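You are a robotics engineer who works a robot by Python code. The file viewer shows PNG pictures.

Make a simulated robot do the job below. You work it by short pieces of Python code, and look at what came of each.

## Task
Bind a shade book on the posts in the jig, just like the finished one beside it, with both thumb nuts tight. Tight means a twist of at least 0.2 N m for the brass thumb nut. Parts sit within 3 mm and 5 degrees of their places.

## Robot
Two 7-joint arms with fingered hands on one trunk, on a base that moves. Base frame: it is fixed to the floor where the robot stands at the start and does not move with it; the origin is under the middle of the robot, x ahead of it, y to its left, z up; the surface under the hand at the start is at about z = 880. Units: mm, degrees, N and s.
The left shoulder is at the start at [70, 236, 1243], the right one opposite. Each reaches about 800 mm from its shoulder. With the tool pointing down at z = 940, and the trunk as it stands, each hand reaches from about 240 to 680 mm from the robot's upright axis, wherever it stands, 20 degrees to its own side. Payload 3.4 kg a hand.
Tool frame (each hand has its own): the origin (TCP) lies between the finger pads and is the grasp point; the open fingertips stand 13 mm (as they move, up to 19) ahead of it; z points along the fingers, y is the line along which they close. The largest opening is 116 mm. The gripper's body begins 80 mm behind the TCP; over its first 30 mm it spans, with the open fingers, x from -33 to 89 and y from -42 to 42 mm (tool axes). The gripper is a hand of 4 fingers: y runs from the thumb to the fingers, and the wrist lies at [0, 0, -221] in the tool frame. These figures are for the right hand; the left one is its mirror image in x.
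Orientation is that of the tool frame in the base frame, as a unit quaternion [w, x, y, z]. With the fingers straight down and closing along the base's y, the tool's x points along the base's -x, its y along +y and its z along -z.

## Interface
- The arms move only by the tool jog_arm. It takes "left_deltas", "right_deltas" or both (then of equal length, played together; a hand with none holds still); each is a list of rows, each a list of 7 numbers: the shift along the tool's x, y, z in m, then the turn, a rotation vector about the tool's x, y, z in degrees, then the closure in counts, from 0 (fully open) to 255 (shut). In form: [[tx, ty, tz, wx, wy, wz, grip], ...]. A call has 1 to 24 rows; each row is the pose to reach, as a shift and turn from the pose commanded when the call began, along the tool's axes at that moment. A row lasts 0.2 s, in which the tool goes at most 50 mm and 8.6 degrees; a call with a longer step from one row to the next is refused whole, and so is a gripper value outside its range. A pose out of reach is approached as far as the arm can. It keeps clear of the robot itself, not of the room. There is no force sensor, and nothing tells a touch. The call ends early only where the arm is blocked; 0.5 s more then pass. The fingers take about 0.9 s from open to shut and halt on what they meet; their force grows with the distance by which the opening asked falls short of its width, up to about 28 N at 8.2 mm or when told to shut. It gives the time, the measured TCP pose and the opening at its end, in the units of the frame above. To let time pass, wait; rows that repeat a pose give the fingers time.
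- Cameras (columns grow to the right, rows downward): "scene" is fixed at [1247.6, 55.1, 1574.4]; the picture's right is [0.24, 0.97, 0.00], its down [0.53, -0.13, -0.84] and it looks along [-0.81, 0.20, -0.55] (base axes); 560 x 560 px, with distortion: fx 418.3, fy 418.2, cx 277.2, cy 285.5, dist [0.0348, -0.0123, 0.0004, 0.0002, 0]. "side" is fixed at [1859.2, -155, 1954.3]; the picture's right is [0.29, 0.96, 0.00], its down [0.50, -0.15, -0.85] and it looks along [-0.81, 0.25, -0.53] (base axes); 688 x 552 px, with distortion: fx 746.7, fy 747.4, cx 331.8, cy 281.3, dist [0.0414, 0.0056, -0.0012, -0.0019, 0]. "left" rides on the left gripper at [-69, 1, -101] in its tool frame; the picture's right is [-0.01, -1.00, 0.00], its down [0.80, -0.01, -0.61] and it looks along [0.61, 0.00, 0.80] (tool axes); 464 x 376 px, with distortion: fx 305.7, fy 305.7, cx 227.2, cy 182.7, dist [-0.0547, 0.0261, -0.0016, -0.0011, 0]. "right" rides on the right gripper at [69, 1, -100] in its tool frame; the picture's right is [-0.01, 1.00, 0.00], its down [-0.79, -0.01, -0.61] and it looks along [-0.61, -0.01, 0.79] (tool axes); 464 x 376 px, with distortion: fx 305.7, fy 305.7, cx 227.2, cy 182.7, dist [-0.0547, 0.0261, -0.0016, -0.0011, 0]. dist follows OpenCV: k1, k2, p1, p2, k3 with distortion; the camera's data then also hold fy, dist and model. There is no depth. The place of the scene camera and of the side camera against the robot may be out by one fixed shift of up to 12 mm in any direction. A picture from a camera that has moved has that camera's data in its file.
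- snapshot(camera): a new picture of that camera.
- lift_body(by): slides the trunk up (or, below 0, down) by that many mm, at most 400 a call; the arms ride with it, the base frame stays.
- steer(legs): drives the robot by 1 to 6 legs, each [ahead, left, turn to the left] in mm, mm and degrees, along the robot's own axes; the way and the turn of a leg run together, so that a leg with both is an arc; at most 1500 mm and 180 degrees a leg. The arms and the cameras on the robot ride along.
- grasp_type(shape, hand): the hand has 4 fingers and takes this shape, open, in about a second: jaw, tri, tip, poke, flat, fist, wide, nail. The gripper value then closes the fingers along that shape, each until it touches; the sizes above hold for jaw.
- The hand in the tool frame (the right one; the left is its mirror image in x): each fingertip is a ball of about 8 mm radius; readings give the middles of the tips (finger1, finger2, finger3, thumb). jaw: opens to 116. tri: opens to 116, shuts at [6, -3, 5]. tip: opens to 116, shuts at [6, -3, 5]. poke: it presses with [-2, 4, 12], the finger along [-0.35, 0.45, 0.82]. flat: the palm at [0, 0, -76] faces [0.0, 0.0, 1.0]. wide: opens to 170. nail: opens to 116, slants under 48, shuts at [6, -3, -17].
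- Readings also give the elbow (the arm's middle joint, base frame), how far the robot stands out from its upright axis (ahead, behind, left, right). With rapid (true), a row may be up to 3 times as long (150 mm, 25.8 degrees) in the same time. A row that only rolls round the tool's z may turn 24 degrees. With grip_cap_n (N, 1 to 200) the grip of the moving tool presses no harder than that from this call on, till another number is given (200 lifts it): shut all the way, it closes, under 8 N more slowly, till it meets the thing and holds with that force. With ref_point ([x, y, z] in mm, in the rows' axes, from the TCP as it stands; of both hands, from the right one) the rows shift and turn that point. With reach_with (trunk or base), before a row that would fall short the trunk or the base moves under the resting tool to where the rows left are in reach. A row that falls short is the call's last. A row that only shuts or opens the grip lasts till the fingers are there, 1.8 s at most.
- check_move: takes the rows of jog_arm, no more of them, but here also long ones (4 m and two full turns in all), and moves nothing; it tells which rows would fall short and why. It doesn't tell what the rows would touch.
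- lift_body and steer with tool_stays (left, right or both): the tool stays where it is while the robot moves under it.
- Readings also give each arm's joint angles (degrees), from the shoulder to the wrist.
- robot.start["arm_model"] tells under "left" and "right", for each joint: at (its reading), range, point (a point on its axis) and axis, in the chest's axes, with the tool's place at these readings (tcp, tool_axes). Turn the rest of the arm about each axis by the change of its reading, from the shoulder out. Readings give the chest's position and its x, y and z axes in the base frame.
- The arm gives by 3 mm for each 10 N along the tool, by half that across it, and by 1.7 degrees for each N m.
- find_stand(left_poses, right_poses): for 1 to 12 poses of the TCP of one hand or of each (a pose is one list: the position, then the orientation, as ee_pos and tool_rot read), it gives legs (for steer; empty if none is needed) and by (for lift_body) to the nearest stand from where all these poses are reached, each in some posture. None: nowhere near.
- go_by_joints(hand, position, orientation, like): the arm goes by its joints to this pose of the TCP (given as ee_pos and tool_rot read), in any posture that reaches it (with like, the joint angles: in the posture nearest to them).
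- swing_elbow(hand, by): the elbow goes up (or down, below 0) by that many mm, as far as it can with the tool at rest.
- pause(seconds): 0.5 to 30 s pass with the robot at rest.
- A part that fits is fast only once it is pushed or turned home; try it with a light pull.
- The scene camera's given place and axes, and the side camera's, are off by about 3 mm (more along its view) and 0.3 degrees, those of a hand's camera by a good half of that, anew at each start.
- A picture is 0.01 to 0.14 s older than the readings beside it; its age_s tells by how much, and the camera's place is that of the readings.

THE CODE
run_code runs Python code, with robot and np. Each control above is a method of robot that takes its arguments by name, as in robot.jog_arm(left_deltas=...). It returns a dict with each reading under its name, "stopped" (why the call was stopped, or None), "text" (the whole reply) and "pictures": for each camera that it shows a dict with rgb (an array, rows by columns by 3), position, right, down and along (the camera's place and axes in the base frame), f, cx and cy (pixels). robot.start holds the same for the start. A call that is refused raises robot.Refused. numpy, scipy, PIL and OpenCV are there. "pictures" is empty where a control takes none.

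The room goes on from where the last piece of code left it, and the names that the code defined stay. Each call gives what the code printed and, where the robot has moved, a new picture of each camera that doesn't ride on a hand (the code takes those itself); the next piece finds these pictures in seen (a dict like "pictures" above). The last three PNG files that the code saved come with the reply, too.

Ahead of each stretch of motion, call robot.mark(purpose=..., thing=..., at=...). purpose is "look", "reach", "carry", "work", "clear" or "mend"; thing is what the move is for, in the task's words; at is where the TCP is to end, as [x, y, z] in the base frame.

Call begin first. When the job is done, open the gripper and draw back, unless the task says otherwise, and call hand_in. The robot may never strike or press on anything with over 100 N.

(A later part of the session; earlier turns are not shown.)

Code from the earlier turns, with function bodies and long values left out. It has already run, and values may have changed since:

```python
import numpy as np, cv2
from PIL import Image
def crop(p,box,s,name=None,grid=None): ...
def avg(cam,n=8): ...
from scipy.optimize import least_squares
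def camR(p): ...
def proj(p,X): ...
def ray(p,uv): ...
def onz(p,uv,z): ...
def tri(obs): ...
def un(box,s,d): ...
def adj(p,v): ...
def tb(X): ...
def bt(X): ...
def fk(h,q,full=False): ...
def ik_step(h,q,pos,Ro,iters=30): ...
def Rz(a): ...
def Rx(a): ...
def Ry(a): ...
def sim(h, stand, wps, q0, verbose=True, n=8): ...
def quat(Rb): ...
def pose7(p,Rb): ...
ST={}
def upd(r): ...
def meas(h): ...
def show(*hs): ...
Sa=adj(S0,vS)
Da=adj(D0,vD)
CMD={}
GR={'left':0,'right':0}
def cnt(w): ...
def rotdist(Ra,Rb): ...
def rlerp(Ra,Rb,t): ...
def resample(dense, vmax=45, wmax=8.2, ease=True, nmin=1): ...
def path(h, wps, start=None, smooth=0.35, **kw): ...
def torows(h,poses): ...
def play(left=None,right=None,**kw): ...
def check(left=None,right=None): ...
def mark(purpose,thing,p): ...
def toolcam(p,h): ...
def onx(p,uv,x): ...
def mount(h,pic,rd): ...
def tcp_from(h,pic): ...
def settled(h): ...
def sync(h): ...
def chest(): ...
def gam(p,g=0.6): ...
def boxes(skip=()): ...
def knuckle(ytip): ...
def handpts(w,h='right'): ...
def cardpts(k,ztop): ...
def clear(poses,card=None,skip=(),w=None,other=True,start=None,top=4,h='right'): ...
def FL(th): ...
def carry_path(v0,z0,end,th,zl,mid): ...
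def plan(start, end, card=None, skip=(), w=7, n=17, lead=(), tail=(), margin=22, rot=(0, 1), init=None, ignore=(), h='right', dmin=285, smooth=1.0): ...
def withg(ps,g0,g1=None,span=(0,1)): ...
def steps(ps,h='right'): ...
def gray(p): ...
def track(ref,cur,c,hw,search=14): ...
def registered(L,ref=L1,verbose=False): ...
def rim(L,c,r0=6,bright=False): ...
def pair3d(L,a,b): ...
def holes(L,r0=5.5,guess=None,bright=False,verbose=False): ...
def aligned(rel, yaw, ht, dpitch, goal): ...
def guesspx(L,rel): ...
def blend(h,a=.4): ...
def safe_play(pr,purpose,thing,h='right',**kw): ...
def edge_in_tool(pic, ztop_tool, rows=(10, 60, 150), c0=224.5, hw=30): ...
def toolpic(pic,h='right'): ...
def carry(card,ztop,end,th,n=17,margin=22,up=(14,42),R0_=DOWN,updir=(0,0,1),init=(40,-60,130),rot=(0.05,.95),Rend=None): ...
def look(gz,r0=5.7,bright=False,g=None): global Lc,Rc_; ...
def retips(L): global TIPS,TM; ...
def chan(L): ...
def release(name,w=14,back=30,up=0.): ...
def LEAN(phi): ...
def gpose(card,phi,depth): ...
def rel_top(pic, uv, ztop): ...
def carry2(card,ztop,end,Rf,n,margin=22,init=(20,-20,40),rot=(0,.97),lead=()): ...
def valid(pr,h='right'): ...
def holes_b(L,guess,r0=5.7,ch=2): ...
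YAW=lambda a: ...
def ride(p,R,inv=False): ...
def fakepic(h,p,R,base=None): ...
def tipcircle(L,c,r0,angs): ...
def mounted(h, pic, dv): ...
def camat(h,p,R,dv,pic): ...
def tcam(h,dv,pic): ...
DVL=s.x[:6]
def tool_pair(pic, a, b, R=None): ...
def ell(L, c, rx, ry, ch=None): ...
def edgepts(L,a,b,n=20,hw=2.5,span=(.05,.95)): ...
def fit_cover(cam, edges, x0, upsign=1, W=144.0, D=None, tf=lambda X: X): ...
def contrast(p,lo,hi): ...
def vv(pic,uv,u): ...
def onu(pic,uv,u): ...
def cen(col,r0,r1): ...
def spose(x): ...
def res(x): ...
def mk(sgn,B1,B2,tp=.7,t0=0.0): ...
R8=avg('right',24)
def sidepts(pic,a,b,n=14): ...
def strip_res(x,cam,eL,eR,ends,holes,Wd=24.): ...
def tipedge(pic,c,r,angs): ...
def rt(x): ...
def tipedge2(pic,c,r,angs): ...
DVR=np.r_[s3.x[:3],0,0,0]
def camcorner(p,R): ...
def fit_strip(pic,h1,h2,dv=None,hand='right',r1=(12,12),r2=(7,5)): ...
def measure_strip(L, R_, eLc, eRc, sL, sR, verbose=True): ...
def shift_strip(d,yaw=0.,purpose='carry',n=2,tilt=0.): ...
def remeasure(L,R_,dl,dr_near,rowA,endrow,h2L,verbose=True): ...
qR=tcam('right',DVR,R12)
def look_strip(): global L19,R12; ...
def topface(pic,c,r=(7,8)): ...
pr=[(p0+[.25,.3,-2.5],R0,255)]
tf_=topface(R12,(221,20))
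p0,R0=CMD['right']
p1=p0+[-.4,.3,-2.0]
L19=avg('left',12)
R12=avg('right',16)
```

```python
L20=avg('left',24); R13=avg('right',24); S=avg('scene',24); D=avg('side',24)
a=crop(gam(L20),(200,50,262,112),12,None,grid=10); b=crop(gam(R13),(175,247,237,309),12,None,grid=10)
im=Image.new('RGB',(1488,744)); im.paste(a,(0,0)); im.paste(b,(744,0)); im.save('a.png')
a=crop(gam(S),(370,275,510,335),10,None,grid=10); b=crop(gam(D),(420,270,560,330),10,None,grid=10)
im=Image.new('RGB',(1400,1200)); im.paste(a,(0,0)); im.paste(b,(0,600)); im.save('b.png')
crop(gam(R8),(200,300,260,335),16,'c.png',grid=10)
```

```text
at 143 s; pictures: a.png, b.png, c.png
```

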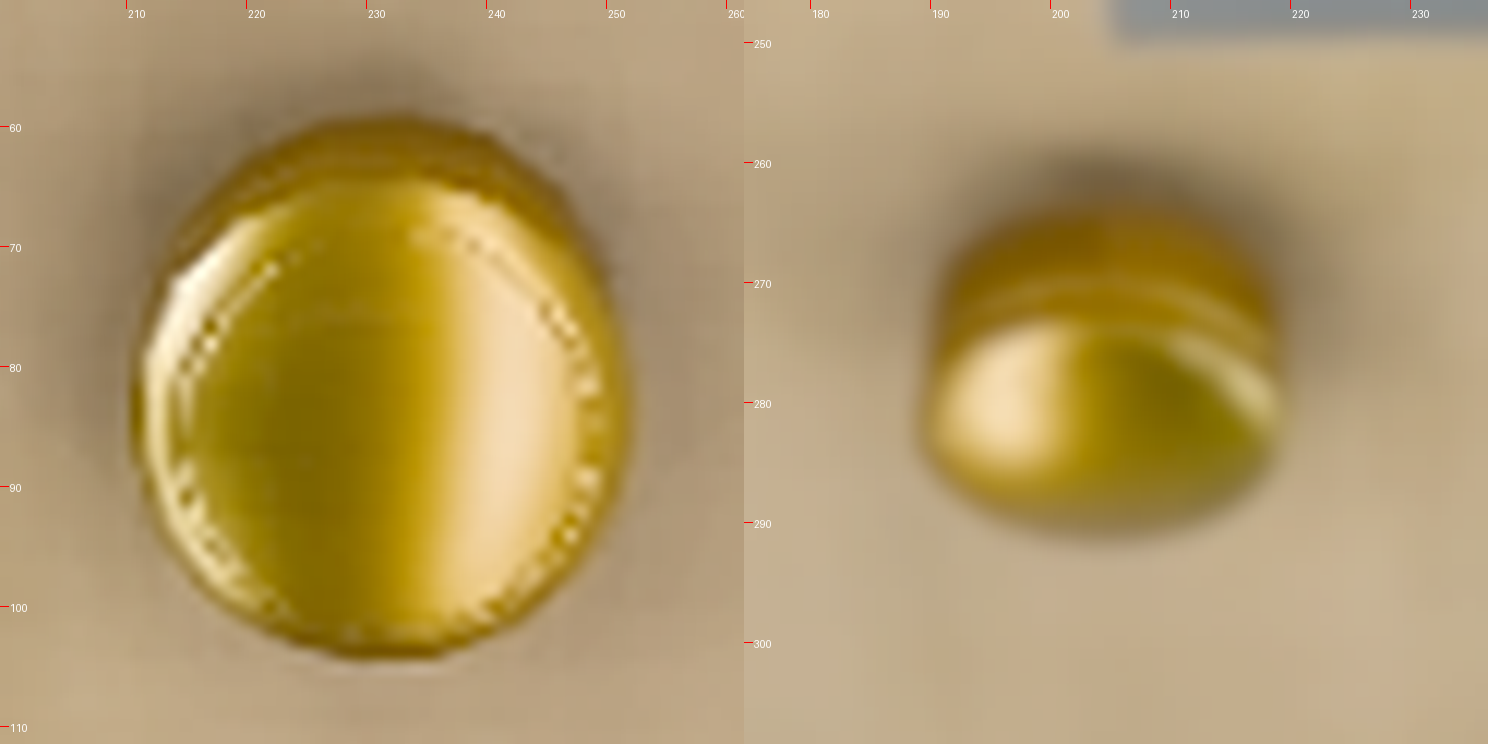

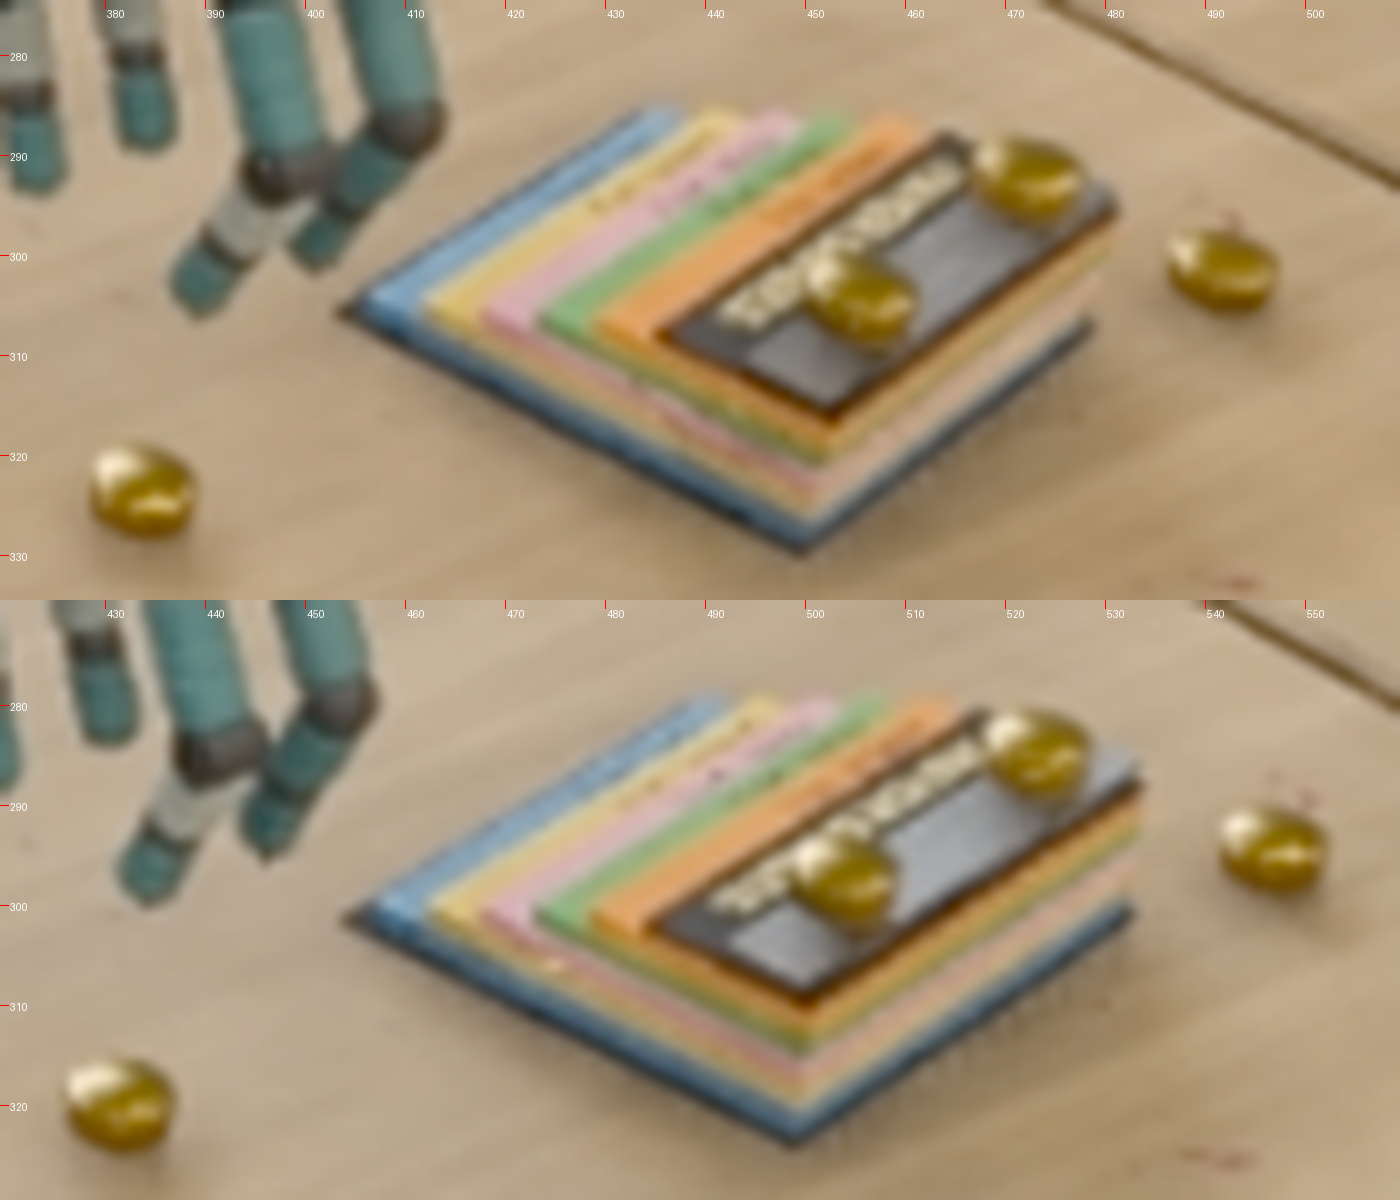

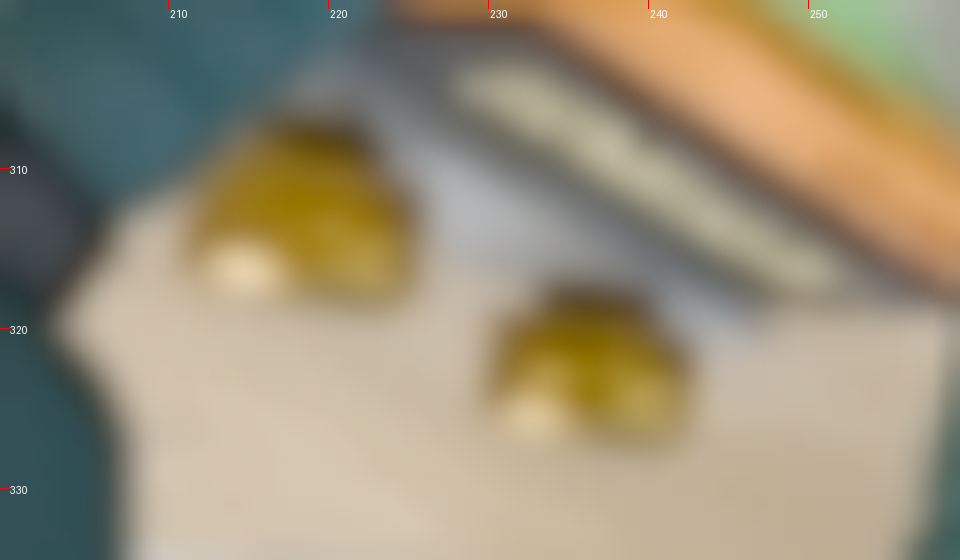

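```python
a=crop(gam(L20),(190,255,220,340),12,None,grid=10); b=crop(gam(R13),(205,0,240,40),12,None,grid=10); c=crop(gam(R13),(205,195,240,235),12,None,grid=10)
im=Image.new('RGB',(780,1020)); im.paste(a,(0,0)); im.paste(b,(360,0)); im.paste(c,(360,480)); im.save('a.png')
LW=mounted('left',L20,DVL); RW=mounted('right',R13,DVR)
def bonz(pic,uv,z): return tb(onz(pic,uv,z))
from scipy.optimize import brentq
def pair(pic,a,b):
    z=brentq(lambda z:np.linalg.norm(bonz(pic,a,z)-bonz(pic,b,z))-84,850,990); return bonz(pic,a,z),bonz(pic,b,z)
tl=pair(LW,(205.3,330.8),(201.5,276.7)); tr=pair(RW,(221.7,21.5),(226,220)); print(tl,tr)
def sil(pic,c,r,z0,z1,off=0):
    a=np.linspace(0,2*np.pi,90); pts=[]
    for z,rr in ((z0,r-.8),(z0+.8,r),(z1-1.2,r),(z1,r-1.2)):
        pts+=[np.ravel(proj(pic,bt(np.array([c[0]+rr*np.cos(t),c[1]+rr*np.sin(t),z])+off))) for t in a]
    pts=np.array(pts); return np.r_[pts[:,0].min(),pts[:,0].max(),pts[:,1].min(),pts[:,1].max()]
for off in (np.zeros(3),(tr[0]+tr[1]-tl[0]-tl[1])/2):
    s=least_squares(lambda x:np.r_[sil(LW,x[:2],x[2],x[3],x[4])-[210.3,252.3,59,104.5],sil(RW,x[:2],x[2],x[3],x[4],off+[x[5],0,0])-[189,219.3,264,292]],[606,361,13,885,897,0],diff_step=1e-4)
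    print(off,s.x,np.round(s.fun,1))
print(tcp_from('left',L20)[0],tcp_from('right',R13)[0],CMD['left'][0],CMD['right'][0])
```

```text
(array([588.74, 151.25, 945.69]), array([588.6 , 235.25, 945.69])) (array([588.46, 151.45, 950.66]), array([588.83, 235.45, 950.66]))
[0. 0. 0.] [608.96 364.4   13.12 885.34 897.35   1.56] [ 0.1 -0.1 -0.1  0.1 -0.   0.   0.1 -0.1]
[-0.03  0.2   4.97] [609.03 362.99  13.35 881.4  893.13   1.39] [ 0.2 -0.2  0.1 -0.1 -0.3  0.3 -0.   0.1]
[605.74 359.44 983.6 ] [589.44 204.89 952.27] [603. 358. 985.] [587.97 202.5  951.8 ]
at 143 s; pictures: a.png
```

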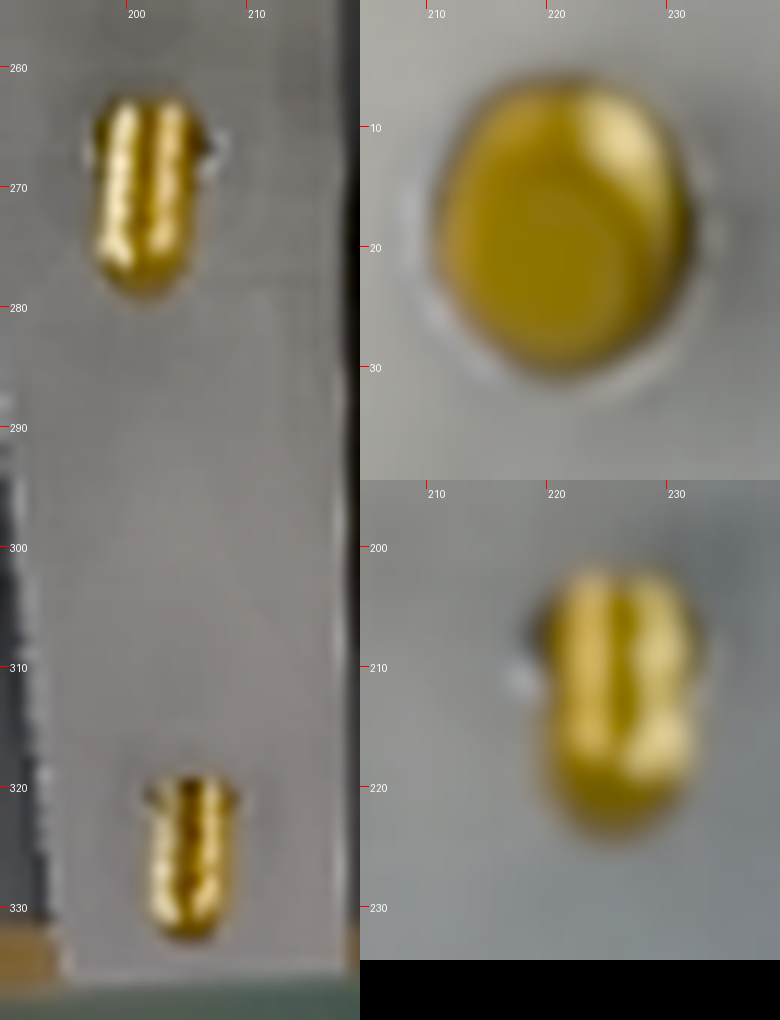

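```python
pc,Rc=CMD['right']; pl,Rl=CMD['left']
RVIEW=Rz(-45)@Rx(35)@YAW(90); PVIEW=np.array([493.,57.,978.])
prR=path('right',[(pc+[-2,-3,30.],rlerp(Rc,RVIEW,.04),cnt(40)),((540,125,990),rlerp(Rc,RVIEW,.55),cnt(60)),(PVIEW,RVIEW,cnt(72))],vmax=34,wmax=8,smooth=.45)
prL=path('left',[((606.3,362.3,917),YAW(90),cnt(24))],vmax=18)
clear(prR,other=False,start=(pc,Rc,GR['right']),h='right',top=6)
sim('right',(153,218,-14,1243),[(p,R) for p,R,g in prR[2::3]+prR[-1:]],ST['right_joint angles'],n=4)
n=max(len(prR),len(prL)); prL=[(pl,Rl,GR['left'])]*0+prL+[prL[-1]]*(n-len(prL))
txt=robot.check_move(right_deltas=torows('right',prR),left_deltas=torows('left',prL))['text']; print(txt)
if txt.startswith('every row') and valid(prR,'right'):
    mark('reach','brass thumb nut',prL[-1][0]); play(left=prL,right=prR)
    L21=avg('left',16); R14=avg('right',16)
    crop(gam(L21),(0,0,464,376),2,'a.png',grid=20); crop(gam(R14),(0,0,464,376),2,'b.png',grid=20)
    print(ST['left_fingertips'])
```

```text
9 rows; clearances [(('hand', 'st_black'), (3.8, 0.0)), (('hand', 'st_orange'), (7.8, 0.0)), (('hand', 'post234.5'), (14.1, 0.0)), (('hand', 'st_green'), (14.8, 0.0)), (('hand', 'post150.5'), (20.0, 2.7)), (('hand', 'st_pink'), (21.8, 0.0))]
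right [563.83 163.63 985.75] [ 101.   14. -108.  100.   97.  -63.  -98.] 0.0 0.0 elbow [ 412. -132. 1288.]
right [526.43 105.49 986.23] [  95.   40. -106.  124.   78.  -55.  -76.] 0.0 0.0 elbow [ 344. -234. 1256.]
right [493.  57. 978.] [  83.   63. -102.  139.   59.  -48.  -64.] 0.0 0.0 elbow [ 248. -289. 1218.]
right [493.  57. 978.] [ 77.  63. -97. 139.  59. -50. -66.] 0.0 0.0 elbow [ 245. -289. 1207.]
every row is in reach
left fingertips at the last pose, as now bent (base frame): [[442.0, 533.0, 912.0], [453.0, 496.0, 913.0], [509.0, 513.0, 912.0], [498.0, 549.0, 912.0]]
right fingertips at the last pose, as now bent (base frame): [[430.0, 199.0, 962.0], [443.0, 227.0, 984.0], [485.0, 205.0, 984.0], [470.0, 177.0, 963.0]]
left at [606.52 362.33 918.5 ] err [0.22 0.03 1.5 ] roterr [0.12 0.23 0.09] open 24.0 q [99.7, 61.7, -120.5, 117.3, -96.3, 68.5, 69.5] t 146.2
right at [496.36  54.77 979.2 ] err [ 3.36 -2.23  1.2 ] roterr [-0.03  0.06  0.22] open 71.9 q [108.4, 57.4, -128.3, 139.5, 57.6, -36.9, -54.4] t 146.2
[[-19.1, 19.4, 4.8], [19.0, 20.2, 5.5], [19.0, -19.5, 5.0], [-19.1, -20.0, 3.7]]
at 146 s; pictures: scene, side, a.png, b.png
```

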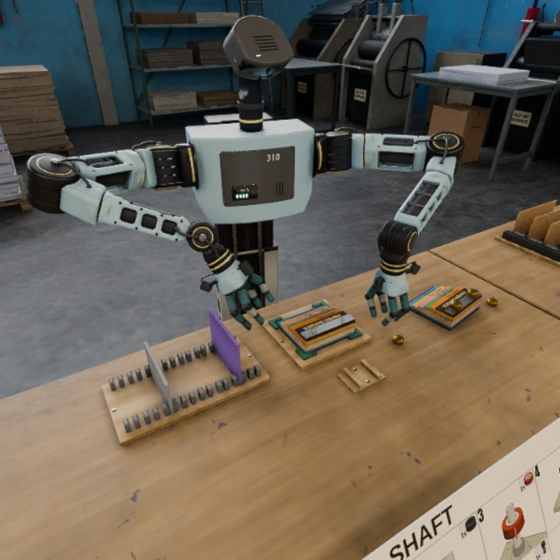

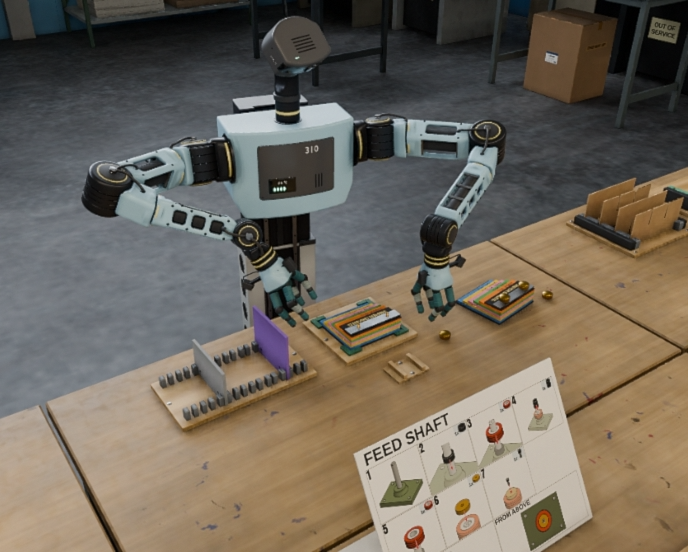

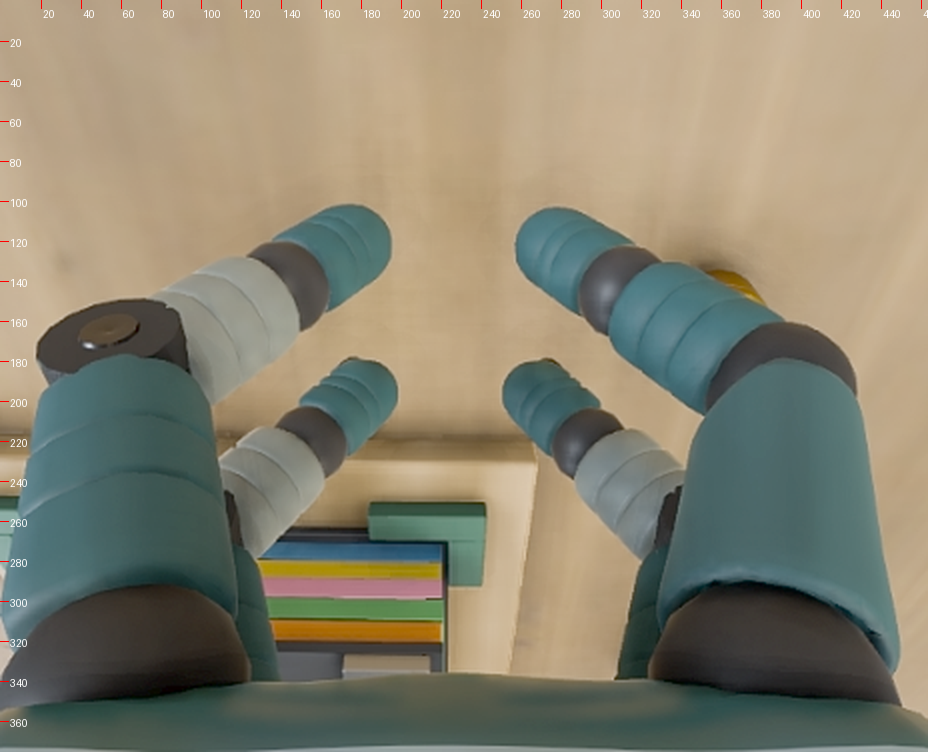

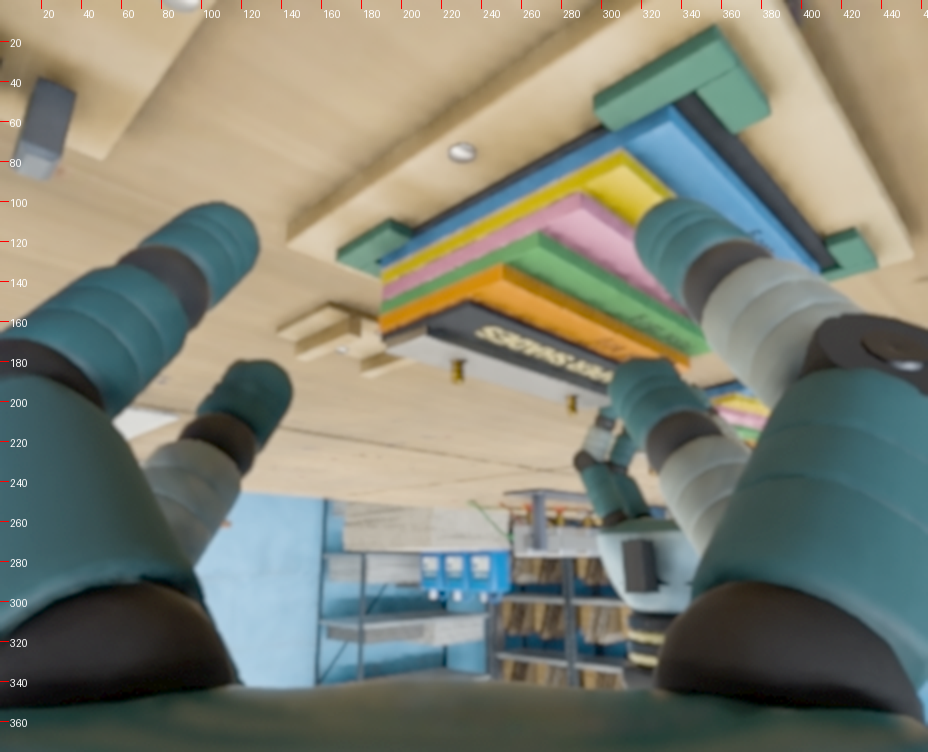

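```python
S2=avg('scene',24); D2=avg('side',24); L21=avg('left',16)
a=crop(gam(S2),(360,295,430,365),10,None,grid=10); b=crop(gam(D2),(405,290,475,360),10,None,grid=10)
im=Image.new('RGB',(1400,700)); im.paste(a,(0,0)); im.paste(b,(700,0)); im.save('a.png')
crop(gam(L21),(330,110,410,170),12,'b.png',grid=10)
a=crop(gam(S2),(430,275,510,335),10,None,grid=10); b=crop(gam(S),(430,275,510,335),10,None,grid=10)
im=Image.new('RGB',(1600,600)); im.paste(a,(0,0)); im.paste(b,(800,0)); im.save('c.png')
show()
```

```text
left [606.52 362.33 918.5 ] x [0.002, -1.0, -0.002] z [-0.004, 0.002, -1.0] open 24.0 q [99.7, 61.7, -120.5, 117.3, -96.3, 68.5, 69.5] elb [ 477.15  615.89 1253.6 ]
right [496.36  54.77 979.2 ] x [-0.578, -0.582, -0.573] z [0.403, 0.407, -0.82] open 71.9 q [108.4, 57.4, -128.3, 139.5, 57.6, -36.9, -54.4] elb [ 270.87 -279.41 1280.4 ]
t 146.2 stopped None chest [ 154.69  216.06 1244.8 ]
at 146 s; pictures: a.png, b.png, c.png
```

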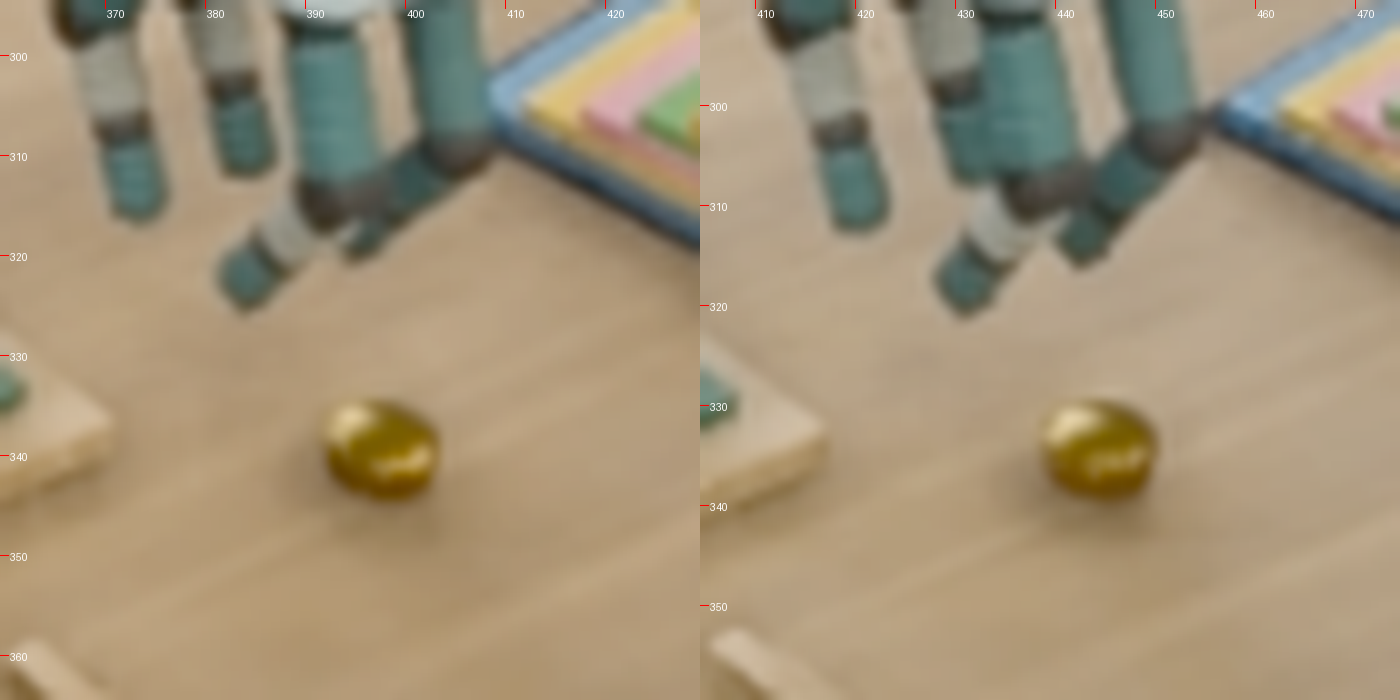

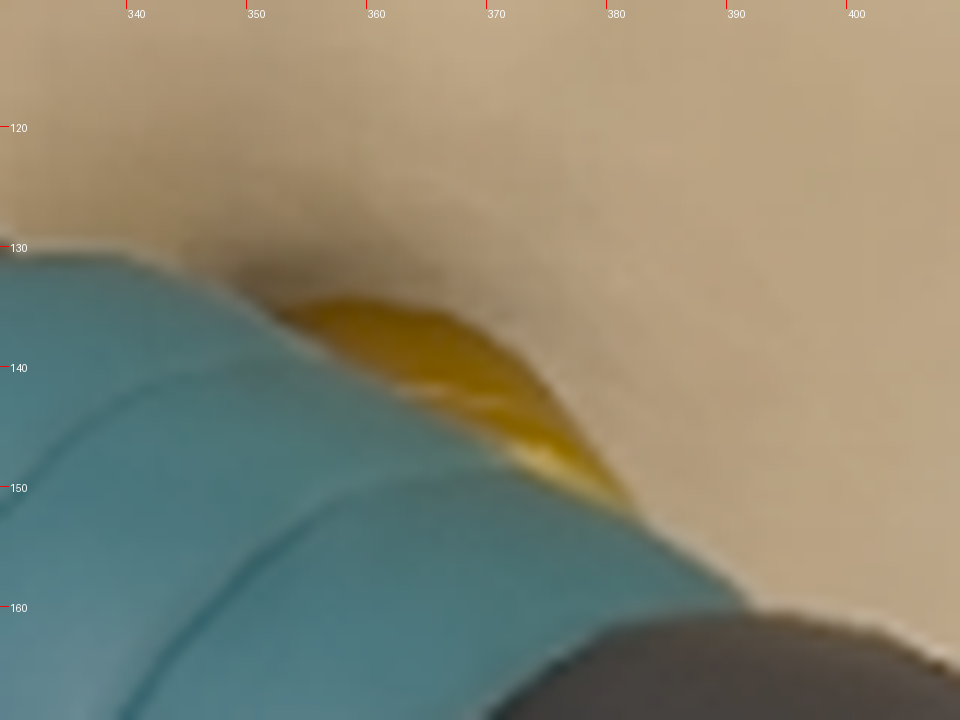

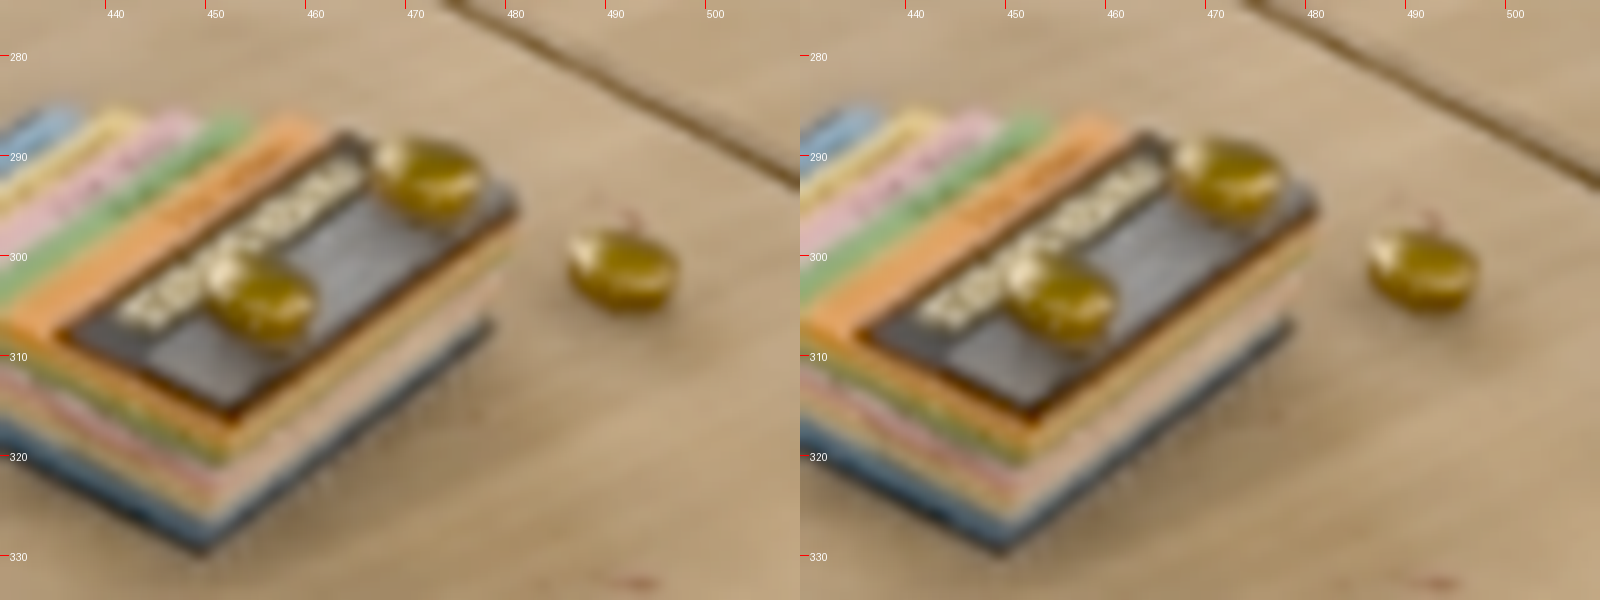

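```python
def nutc(pic,c,w=8):
    x0,y0=int(c[0])-w,int(c[1])-w; P=pic['rgb'][y0:y0+2*w+1,x0:x0+2*w+1].astype(float); b=P[...,2]/(P[...,0]+1); bg=np.median(np.r_[b[0],b[-1],b[:,0],b[:,-1]])
    m=np.clip((bg-b)/(.5*bg),0,1); m[m<.25]=0; Y,X=np.mgrid[:2*w+1,:2*w+1]; return np.array([x0+(m*X).sum()/m.sum(),y0+(m*Y).sum()/m.sum()])
dl=[]
for A_,p0_,p1_,c0,c1 in ((Sa,S,S2,(384,324),(398,340)),(Da,D,D2,(431,320),(444,334))):
    u0,u1=nutc(p0_,c0),nutc(p1_,c1); dl.append(bonz(A_,u1,891)-bonz(A_,u0,891)); print(u0,u1,bonz(A_,u0,891),dl[-1])
dN=np.mean(dl,0); print(dN)
LW=mounted('left',L21,DVL); N1=np.array([609,363.7,0])+dN
print(sil(LW,N1[:2],13.2,883.5,895.5))
pl,Rl=CMD['left']; tgt=np.array([pl[0]+dN[0]+1.5,pl[1]+dN[1]+1,918.])
pr=path('left',[((pl+tgt)/2+[0,0,7],Rl,cnt(24)),(tgt,Rl,cnt(24))],vmax=26,smooth=.5)
safe_play(pr,'reach','brass thumb nut',h='left')
L22=avg('left',16); crop(gam(L22),(140,80,310,230),6,'a.png',grid=10)
```

```text
[384.37 325.49] [398.06 340.89] [614.95 354.38 891.  ] [ 61.98 -13.01   0.  ]
[432.29 321.87] [444.46 336.3 ] [616.51 354.29 891.  ] [ 62.27 -14.97   0.  ]
[ 62.12 -13.99   0.  ]
[324.85 383.69 136.51 190.43]
left at [670.44 348.76 920.1 ] err [ 0.52 -0.55  2.1 ] roterr [ 0.28  0.2  -0.07] open 24.0 q [96.8, 52.6, -116.5, 100.5, -89.8, 68.6, 60.7] t 147.5
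at 148 s; pictures: scene, side, a.png
```

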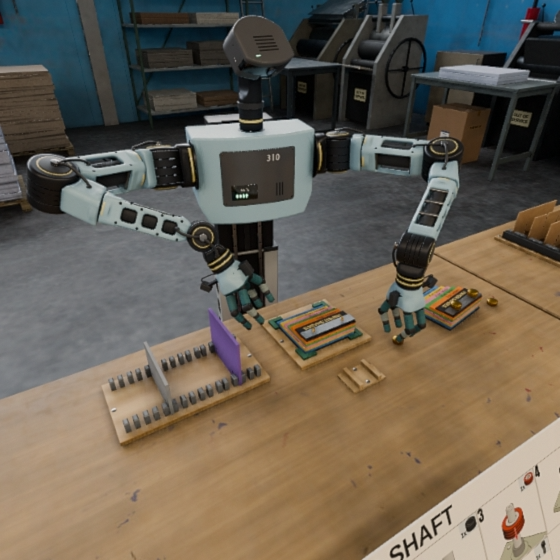

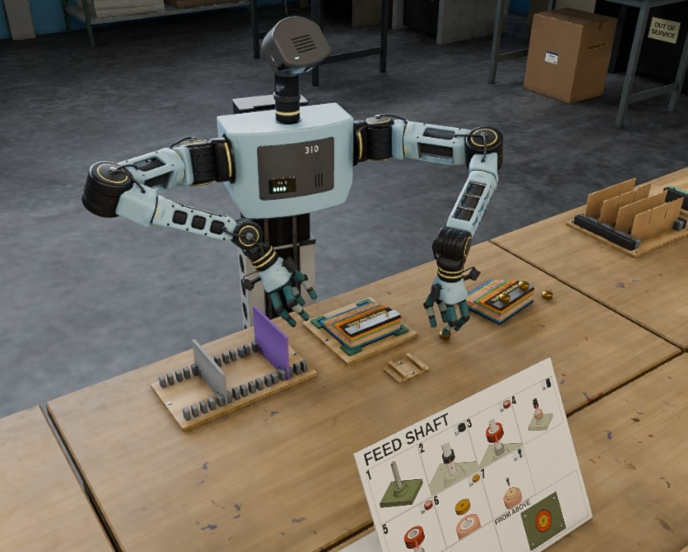

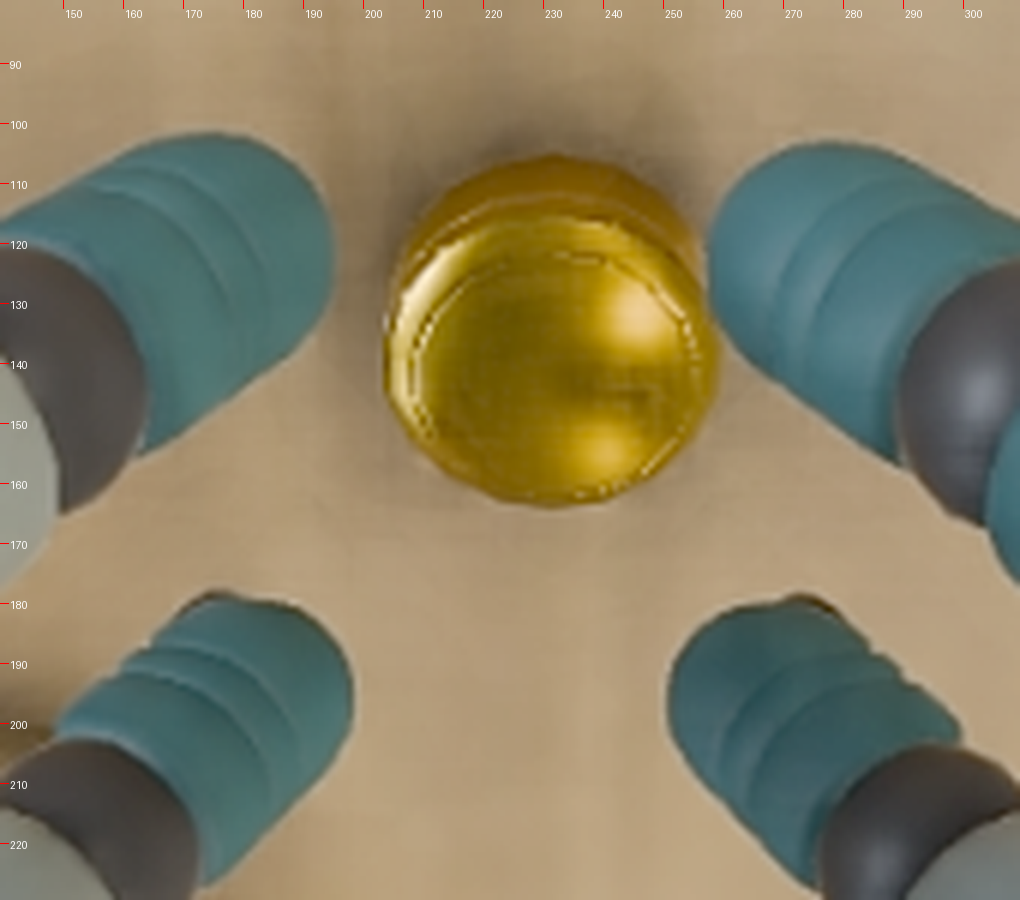

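```python
def silT(q,c,r,z0,z1):
    # tool frame: z1 top (smaller), z0 bottom of the head
    a=np.linspace(0,2*np.pi,120); P=np.concatenate([np.c_[c[0]+rr*np.cos(a),c[1]+rr*np.sin(a),np.full(len(a),z)] for z,rr in ((z0,r-.8),(z0-.8,r),(z1+1.2,r),(z1,r-1.2))])
    pts=np.array(proj(q,P)).reshape(-1,2); return np.r_[pts[:,0].min(),pts[:,0].max(),pts[:,1].min(),pts[:,1].max()]
qL=tcam('left',DVL,L22)
def silmeas(pic,box,w=3):
    # extremes of the brass blob by its blue/red ratio
    P=pic['rgb'].astype(float); b=P[...,2]/(P[...,0]+1); out=[]
    cx,cy=(box[0]+box[1])/2,(box[2]+box[3])/2
    return b
zs=[settled('left')[0][2] for i in range(10)]; print(np.round(zs,1))
dz=985-918.
for dzz in (65.5,67):
    s=least_squares(lambda x:np.r_[silT(qL,x[:2],x[2],x[3]+x[4],x[3])-[203.2,259.2,105.2,164],silT(qL,x[5:7],x[2],x[3]+x[4]+dzz,x[3]+dzz)-[210.3,252.3,59,104.5]],[0,0,13,24,12,0,0],diff_step=1e-4,x_scale=1)
    print(dzz,s.x,np.round(s.fun,2))
for r in (12.8,13.,13.2,13.4):
    s=least_squares(lambda x:silT(qL,x[:2],r,x[2]+x[3],x[2])-[203.2,259.2,105.2,164],[0.1,0.1,24,12],diff_step=1e-4); print(r,s.x)
print(ST['left_fingertips'])
```

```text
[918.3 918.3 918.3 918.3 918.3 918.3 918.3 918.3 918.3 918.3]
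65.5 [ 0.89 -2.71 13.44 25.78 12.52 -2.84 -3.37] [-0.07  0.07  0.06 -0.07  0.13 -0.13 -0.12  0.13]
67 [ 2.57 -2.77 13.75 28.72 12.76 -1.26 -3.44] [-0.07  0.07  0.06 -0.07  0.13 -0.13 -0.12  0.13]
12.8 [-2.39 -2.6  19.89 12.32]
13.0 [-1.3  -2.64 21.81 12.48]
13.2 [-0.21 -2.67 23.72 12.64]
13.4 [ 0.88 -2.71 25.64 12.8 ]
[[-19.1, 19.4, 4.8], [19.0, 20.2, 5.5], [19.0, -19.5, 5.0], [-19.1, -20.0, 3.7]]
at 148 s; pictures: none, as the robot has not moved
```

```python
pl,Rl=CMD['left']
pr=[(pl+[2.5,.2,-7],Rl,cnt(24)),(pl+[2.5,.2,-18],Rl,cnt(24)),(pl+[2.5,.2,-24],Rl,cnt(24))]
safe_play(pr,'reach','brass thumb nut',h='left')
L23=avg('left',16); crop(gam(L23),(140,80,310,230),6,'a.png',grid=10)
print(settled('left')[0])
```

```text
left at [674.15 348.26 895.3 ] err [ 1.73 -1.25  1.3 ] roterr [0.28 0.2  0.09] open 24.0 q [93.7, 51.0, -117.1, 97.9, -91.2, 65.8, 60.6] t 148.6
[672.7  349.39 893.76]
at 149 s; pictures: scene, side, a.png
```

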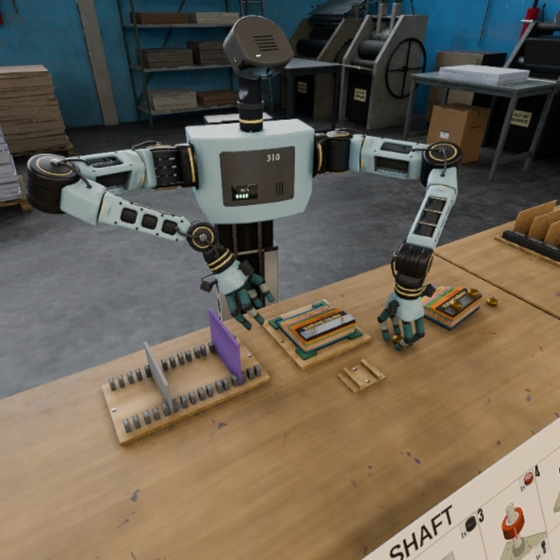

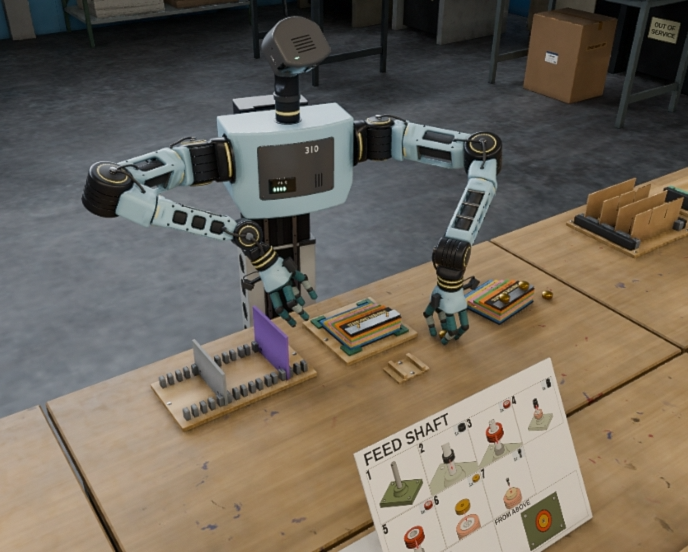

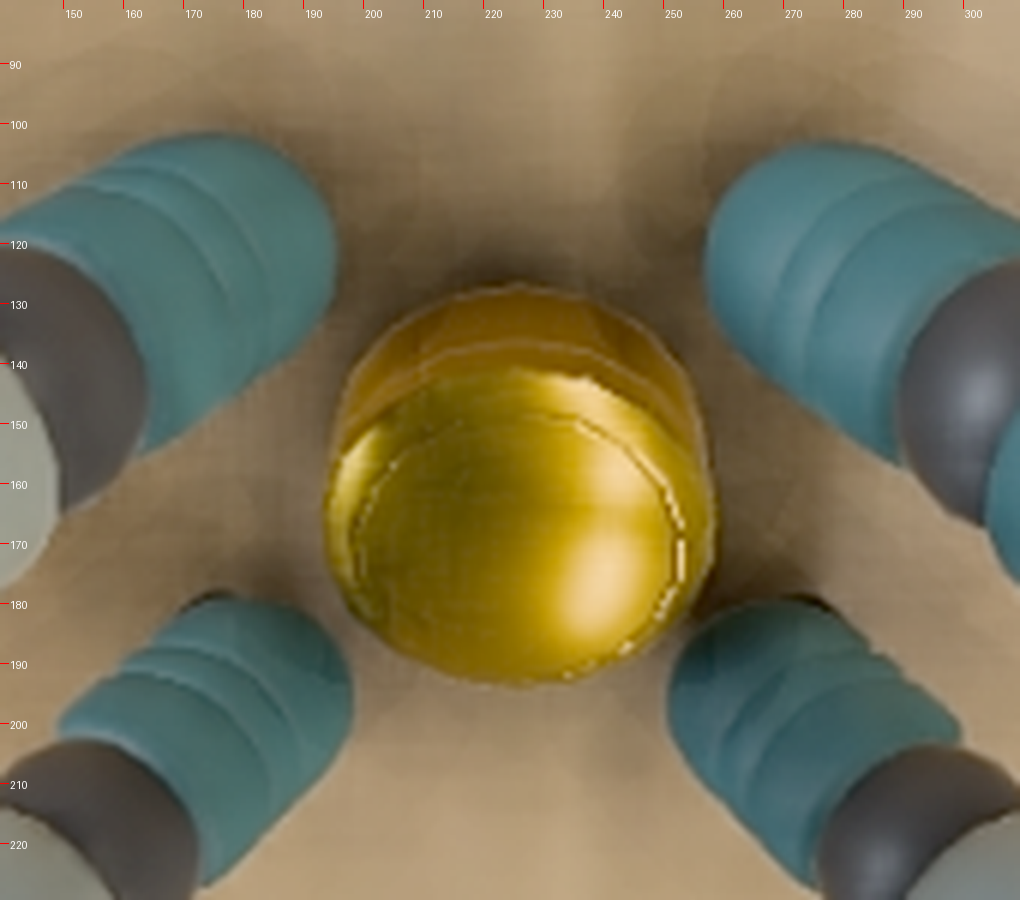

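```python
def silT(q,c,r,z0,z1):
    a=np.linspace(0,2*np.pi,120); P=np.concatenate([np.c_[c[0]+rr*np.cos(a),c[1]+rr*np.sin(a),np.full(len(a),z)] for z,rr in ((z0,r-.3),(z0-.3,r),(z1+2.,r),(z1,r-2.))])
    pts=np.array(proj(q,P)).reshape(-1,2); return np.r_[pts[:,0].min(),pts[:,0].max(),pts[:,1].min(),pts[:,1].max()]
b22=[203.2,259.2,105.2,164]; b23=[193.4,259.3,126.7,194]
for dzz in (24,24.6):
    s=least_squares(lambda x:np.r_[silT(qL,x[:2],x[2],x[3]+x[4],x[3])-b23,silT(qL,x[5:7],x[2],x[3]+x[4]+dzz,x[3]+dzz)-b22,(x[0]-x[5]-.2)*.5],[0.1,0.1,13,.5,12,0.1,-2],diff_step=1e-4)
    print(dzz,s.x,np.round(s.fun,2))
for r in (13.,13.2,13.4):
    s=least_squares(lambda x:silT(qL,x[:2],r,x[2]+x[3],x[2])-b23,[0.1,0.1,.5,12],diff_step=1e-4); print(r,s.x)
for P in [(-19,20,5),(-19,-20,5),(19,20,5),(19,-20,5)]: print(np.ravel(proj(qL,np.array(P,float))))
```

```text
24 [-2.94 -0.45 12.96 -4.06 12.77 -1.91 -2.62] [ 0.17 -0.17  0.17 -0.08 -0.16  0.16 -0.23  0.12 -0.61]
24.6 [-1.09 -0.45 13.31 -1.4  13.05 -0.06 -2.68] [ 0.17 -0.17  0.18 -0.08 -0.17  0.17 -0.24  0.12 -0.62]
13.0 [-3.11 -0.45 -4.27 12.72]
13.2 [-2.05 -0.45 -2.74 12.88]
13.4 [-0.99 -0.46 -1.22 13.04]
[173.32 123.3 ]
[277.63 124.22]
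[181.43 198.86]
[268.64 199.5 ]
at 149 s; pictures: none, as the robot has not moved
```

```python
pl,Rl=CMD['left']
p1=pl+[.4,1.3,1.5]
pr=[(p1,Rl,cnt(14)),(p1,Rl,255)]
safe_play(pr,'reach','brass thumb nut',h='left',grip_cap_n=200)
L24=avg('left',16); crop(gam(L24),(140,80,310,230),6,'a.png',grid=10)
print(ST['left_fingertips'],settled('left')[0])
```

```text
left at [674.68 349.98 895.9 ] err [ 1.86 -0.83  0.4 ] roterr [0.28 0.2  0.09] open 0.0 q [93.8, 51.2, -117.1, 98.0, -91.1, 65.9, 60.3] t 150.1
[[-18.2, 3.0, 4.4], [19.4, 3.3, 2.3], [18.9, -2.6, 3.2], [-19.7, -3.5, 2.0]] [674.06 349.8  893.41]
at 150 s; pictures: scene, side, a.png
```

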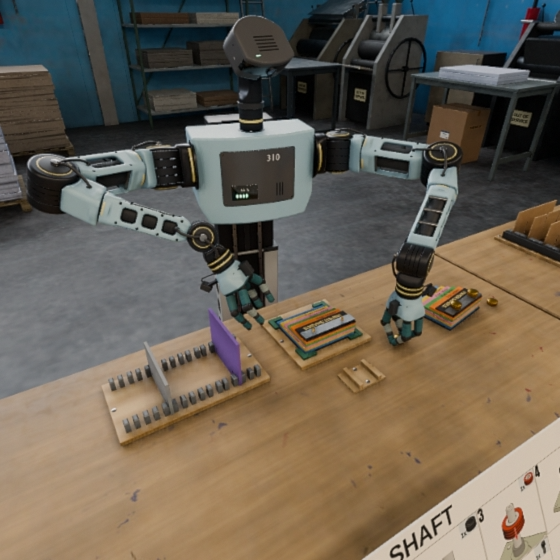

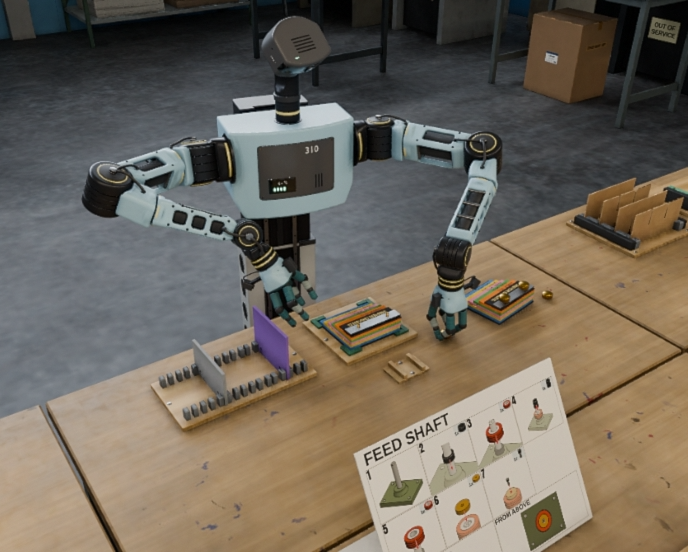

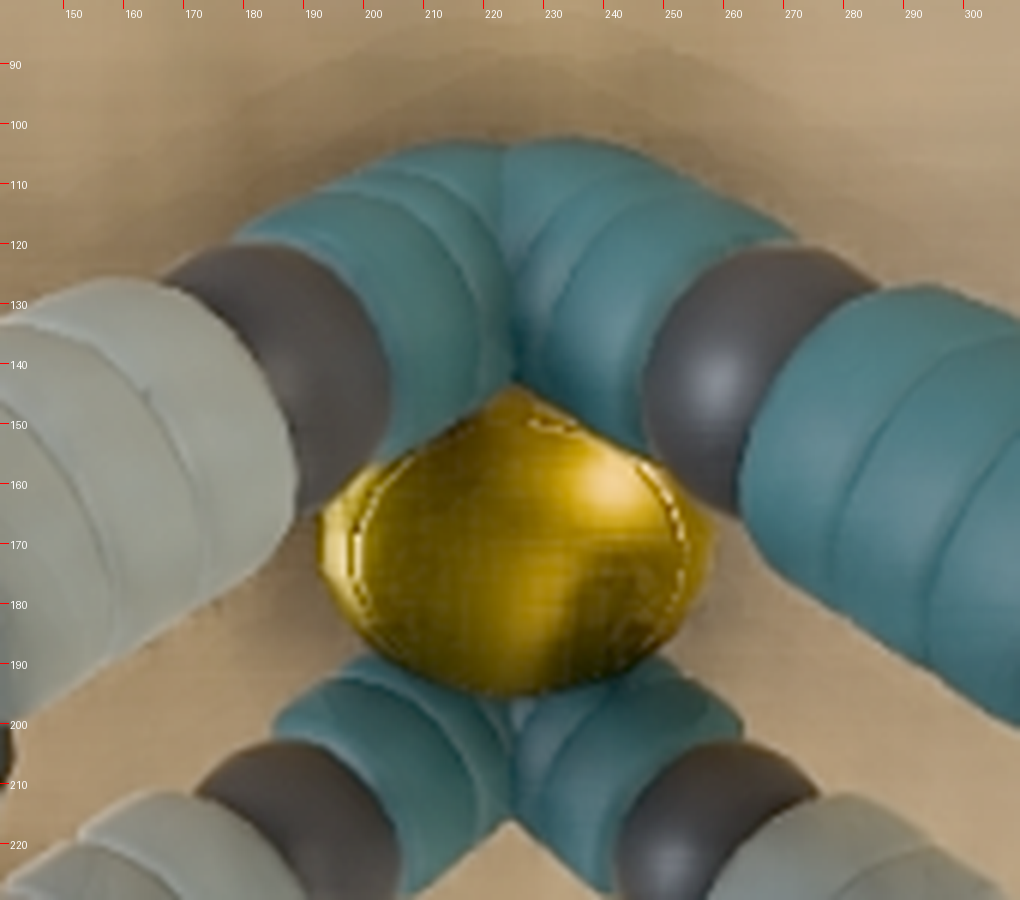

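```python
pl,Rl=CMD['left']
pr=[(pl+[0,0,7],Rl,255),(pl+[0,0,16],Rl,255)]
safe_play(pr,'carry','brass thumb nut',h='left')
L25=avg('left',16); crop(gam(L25),(140,80,310,230),6,'a.png',grid=10)
print(ST['left_fingertips'],settled('left')[0])
S2=avg('scene',12); D2=avg('side',12)
a=crop(gam(S2),(370,300,430,360),10,None,grid=10); b=crop(gam(D2),(415,295,475,355),10,None,grid=10)
im=Image.new('RGB',(1200,600)); im.paste(a,(0,0)); im.paste(b,(600,0)); im.save('b.png')
```

```text
left at [673.94 349.27 912.8 ] err [ 1.12 -1.54  1.3 ] roterr [ 0.32 -0.05  0.09] open 0.0 q [96.2, 51.9, -117.6, 99.3, -90.0, 67.1, 60.4] t 151.0
[[-18.2, 3.0, 4.4], [19.4, 3.3, 2.3], [18.9, -2.6, 3.2], [-20.1, -1.4, 1.9]] [672.33 348.67 910.27]
at 151 s; pictures: scene, side, a.png, b.png
```

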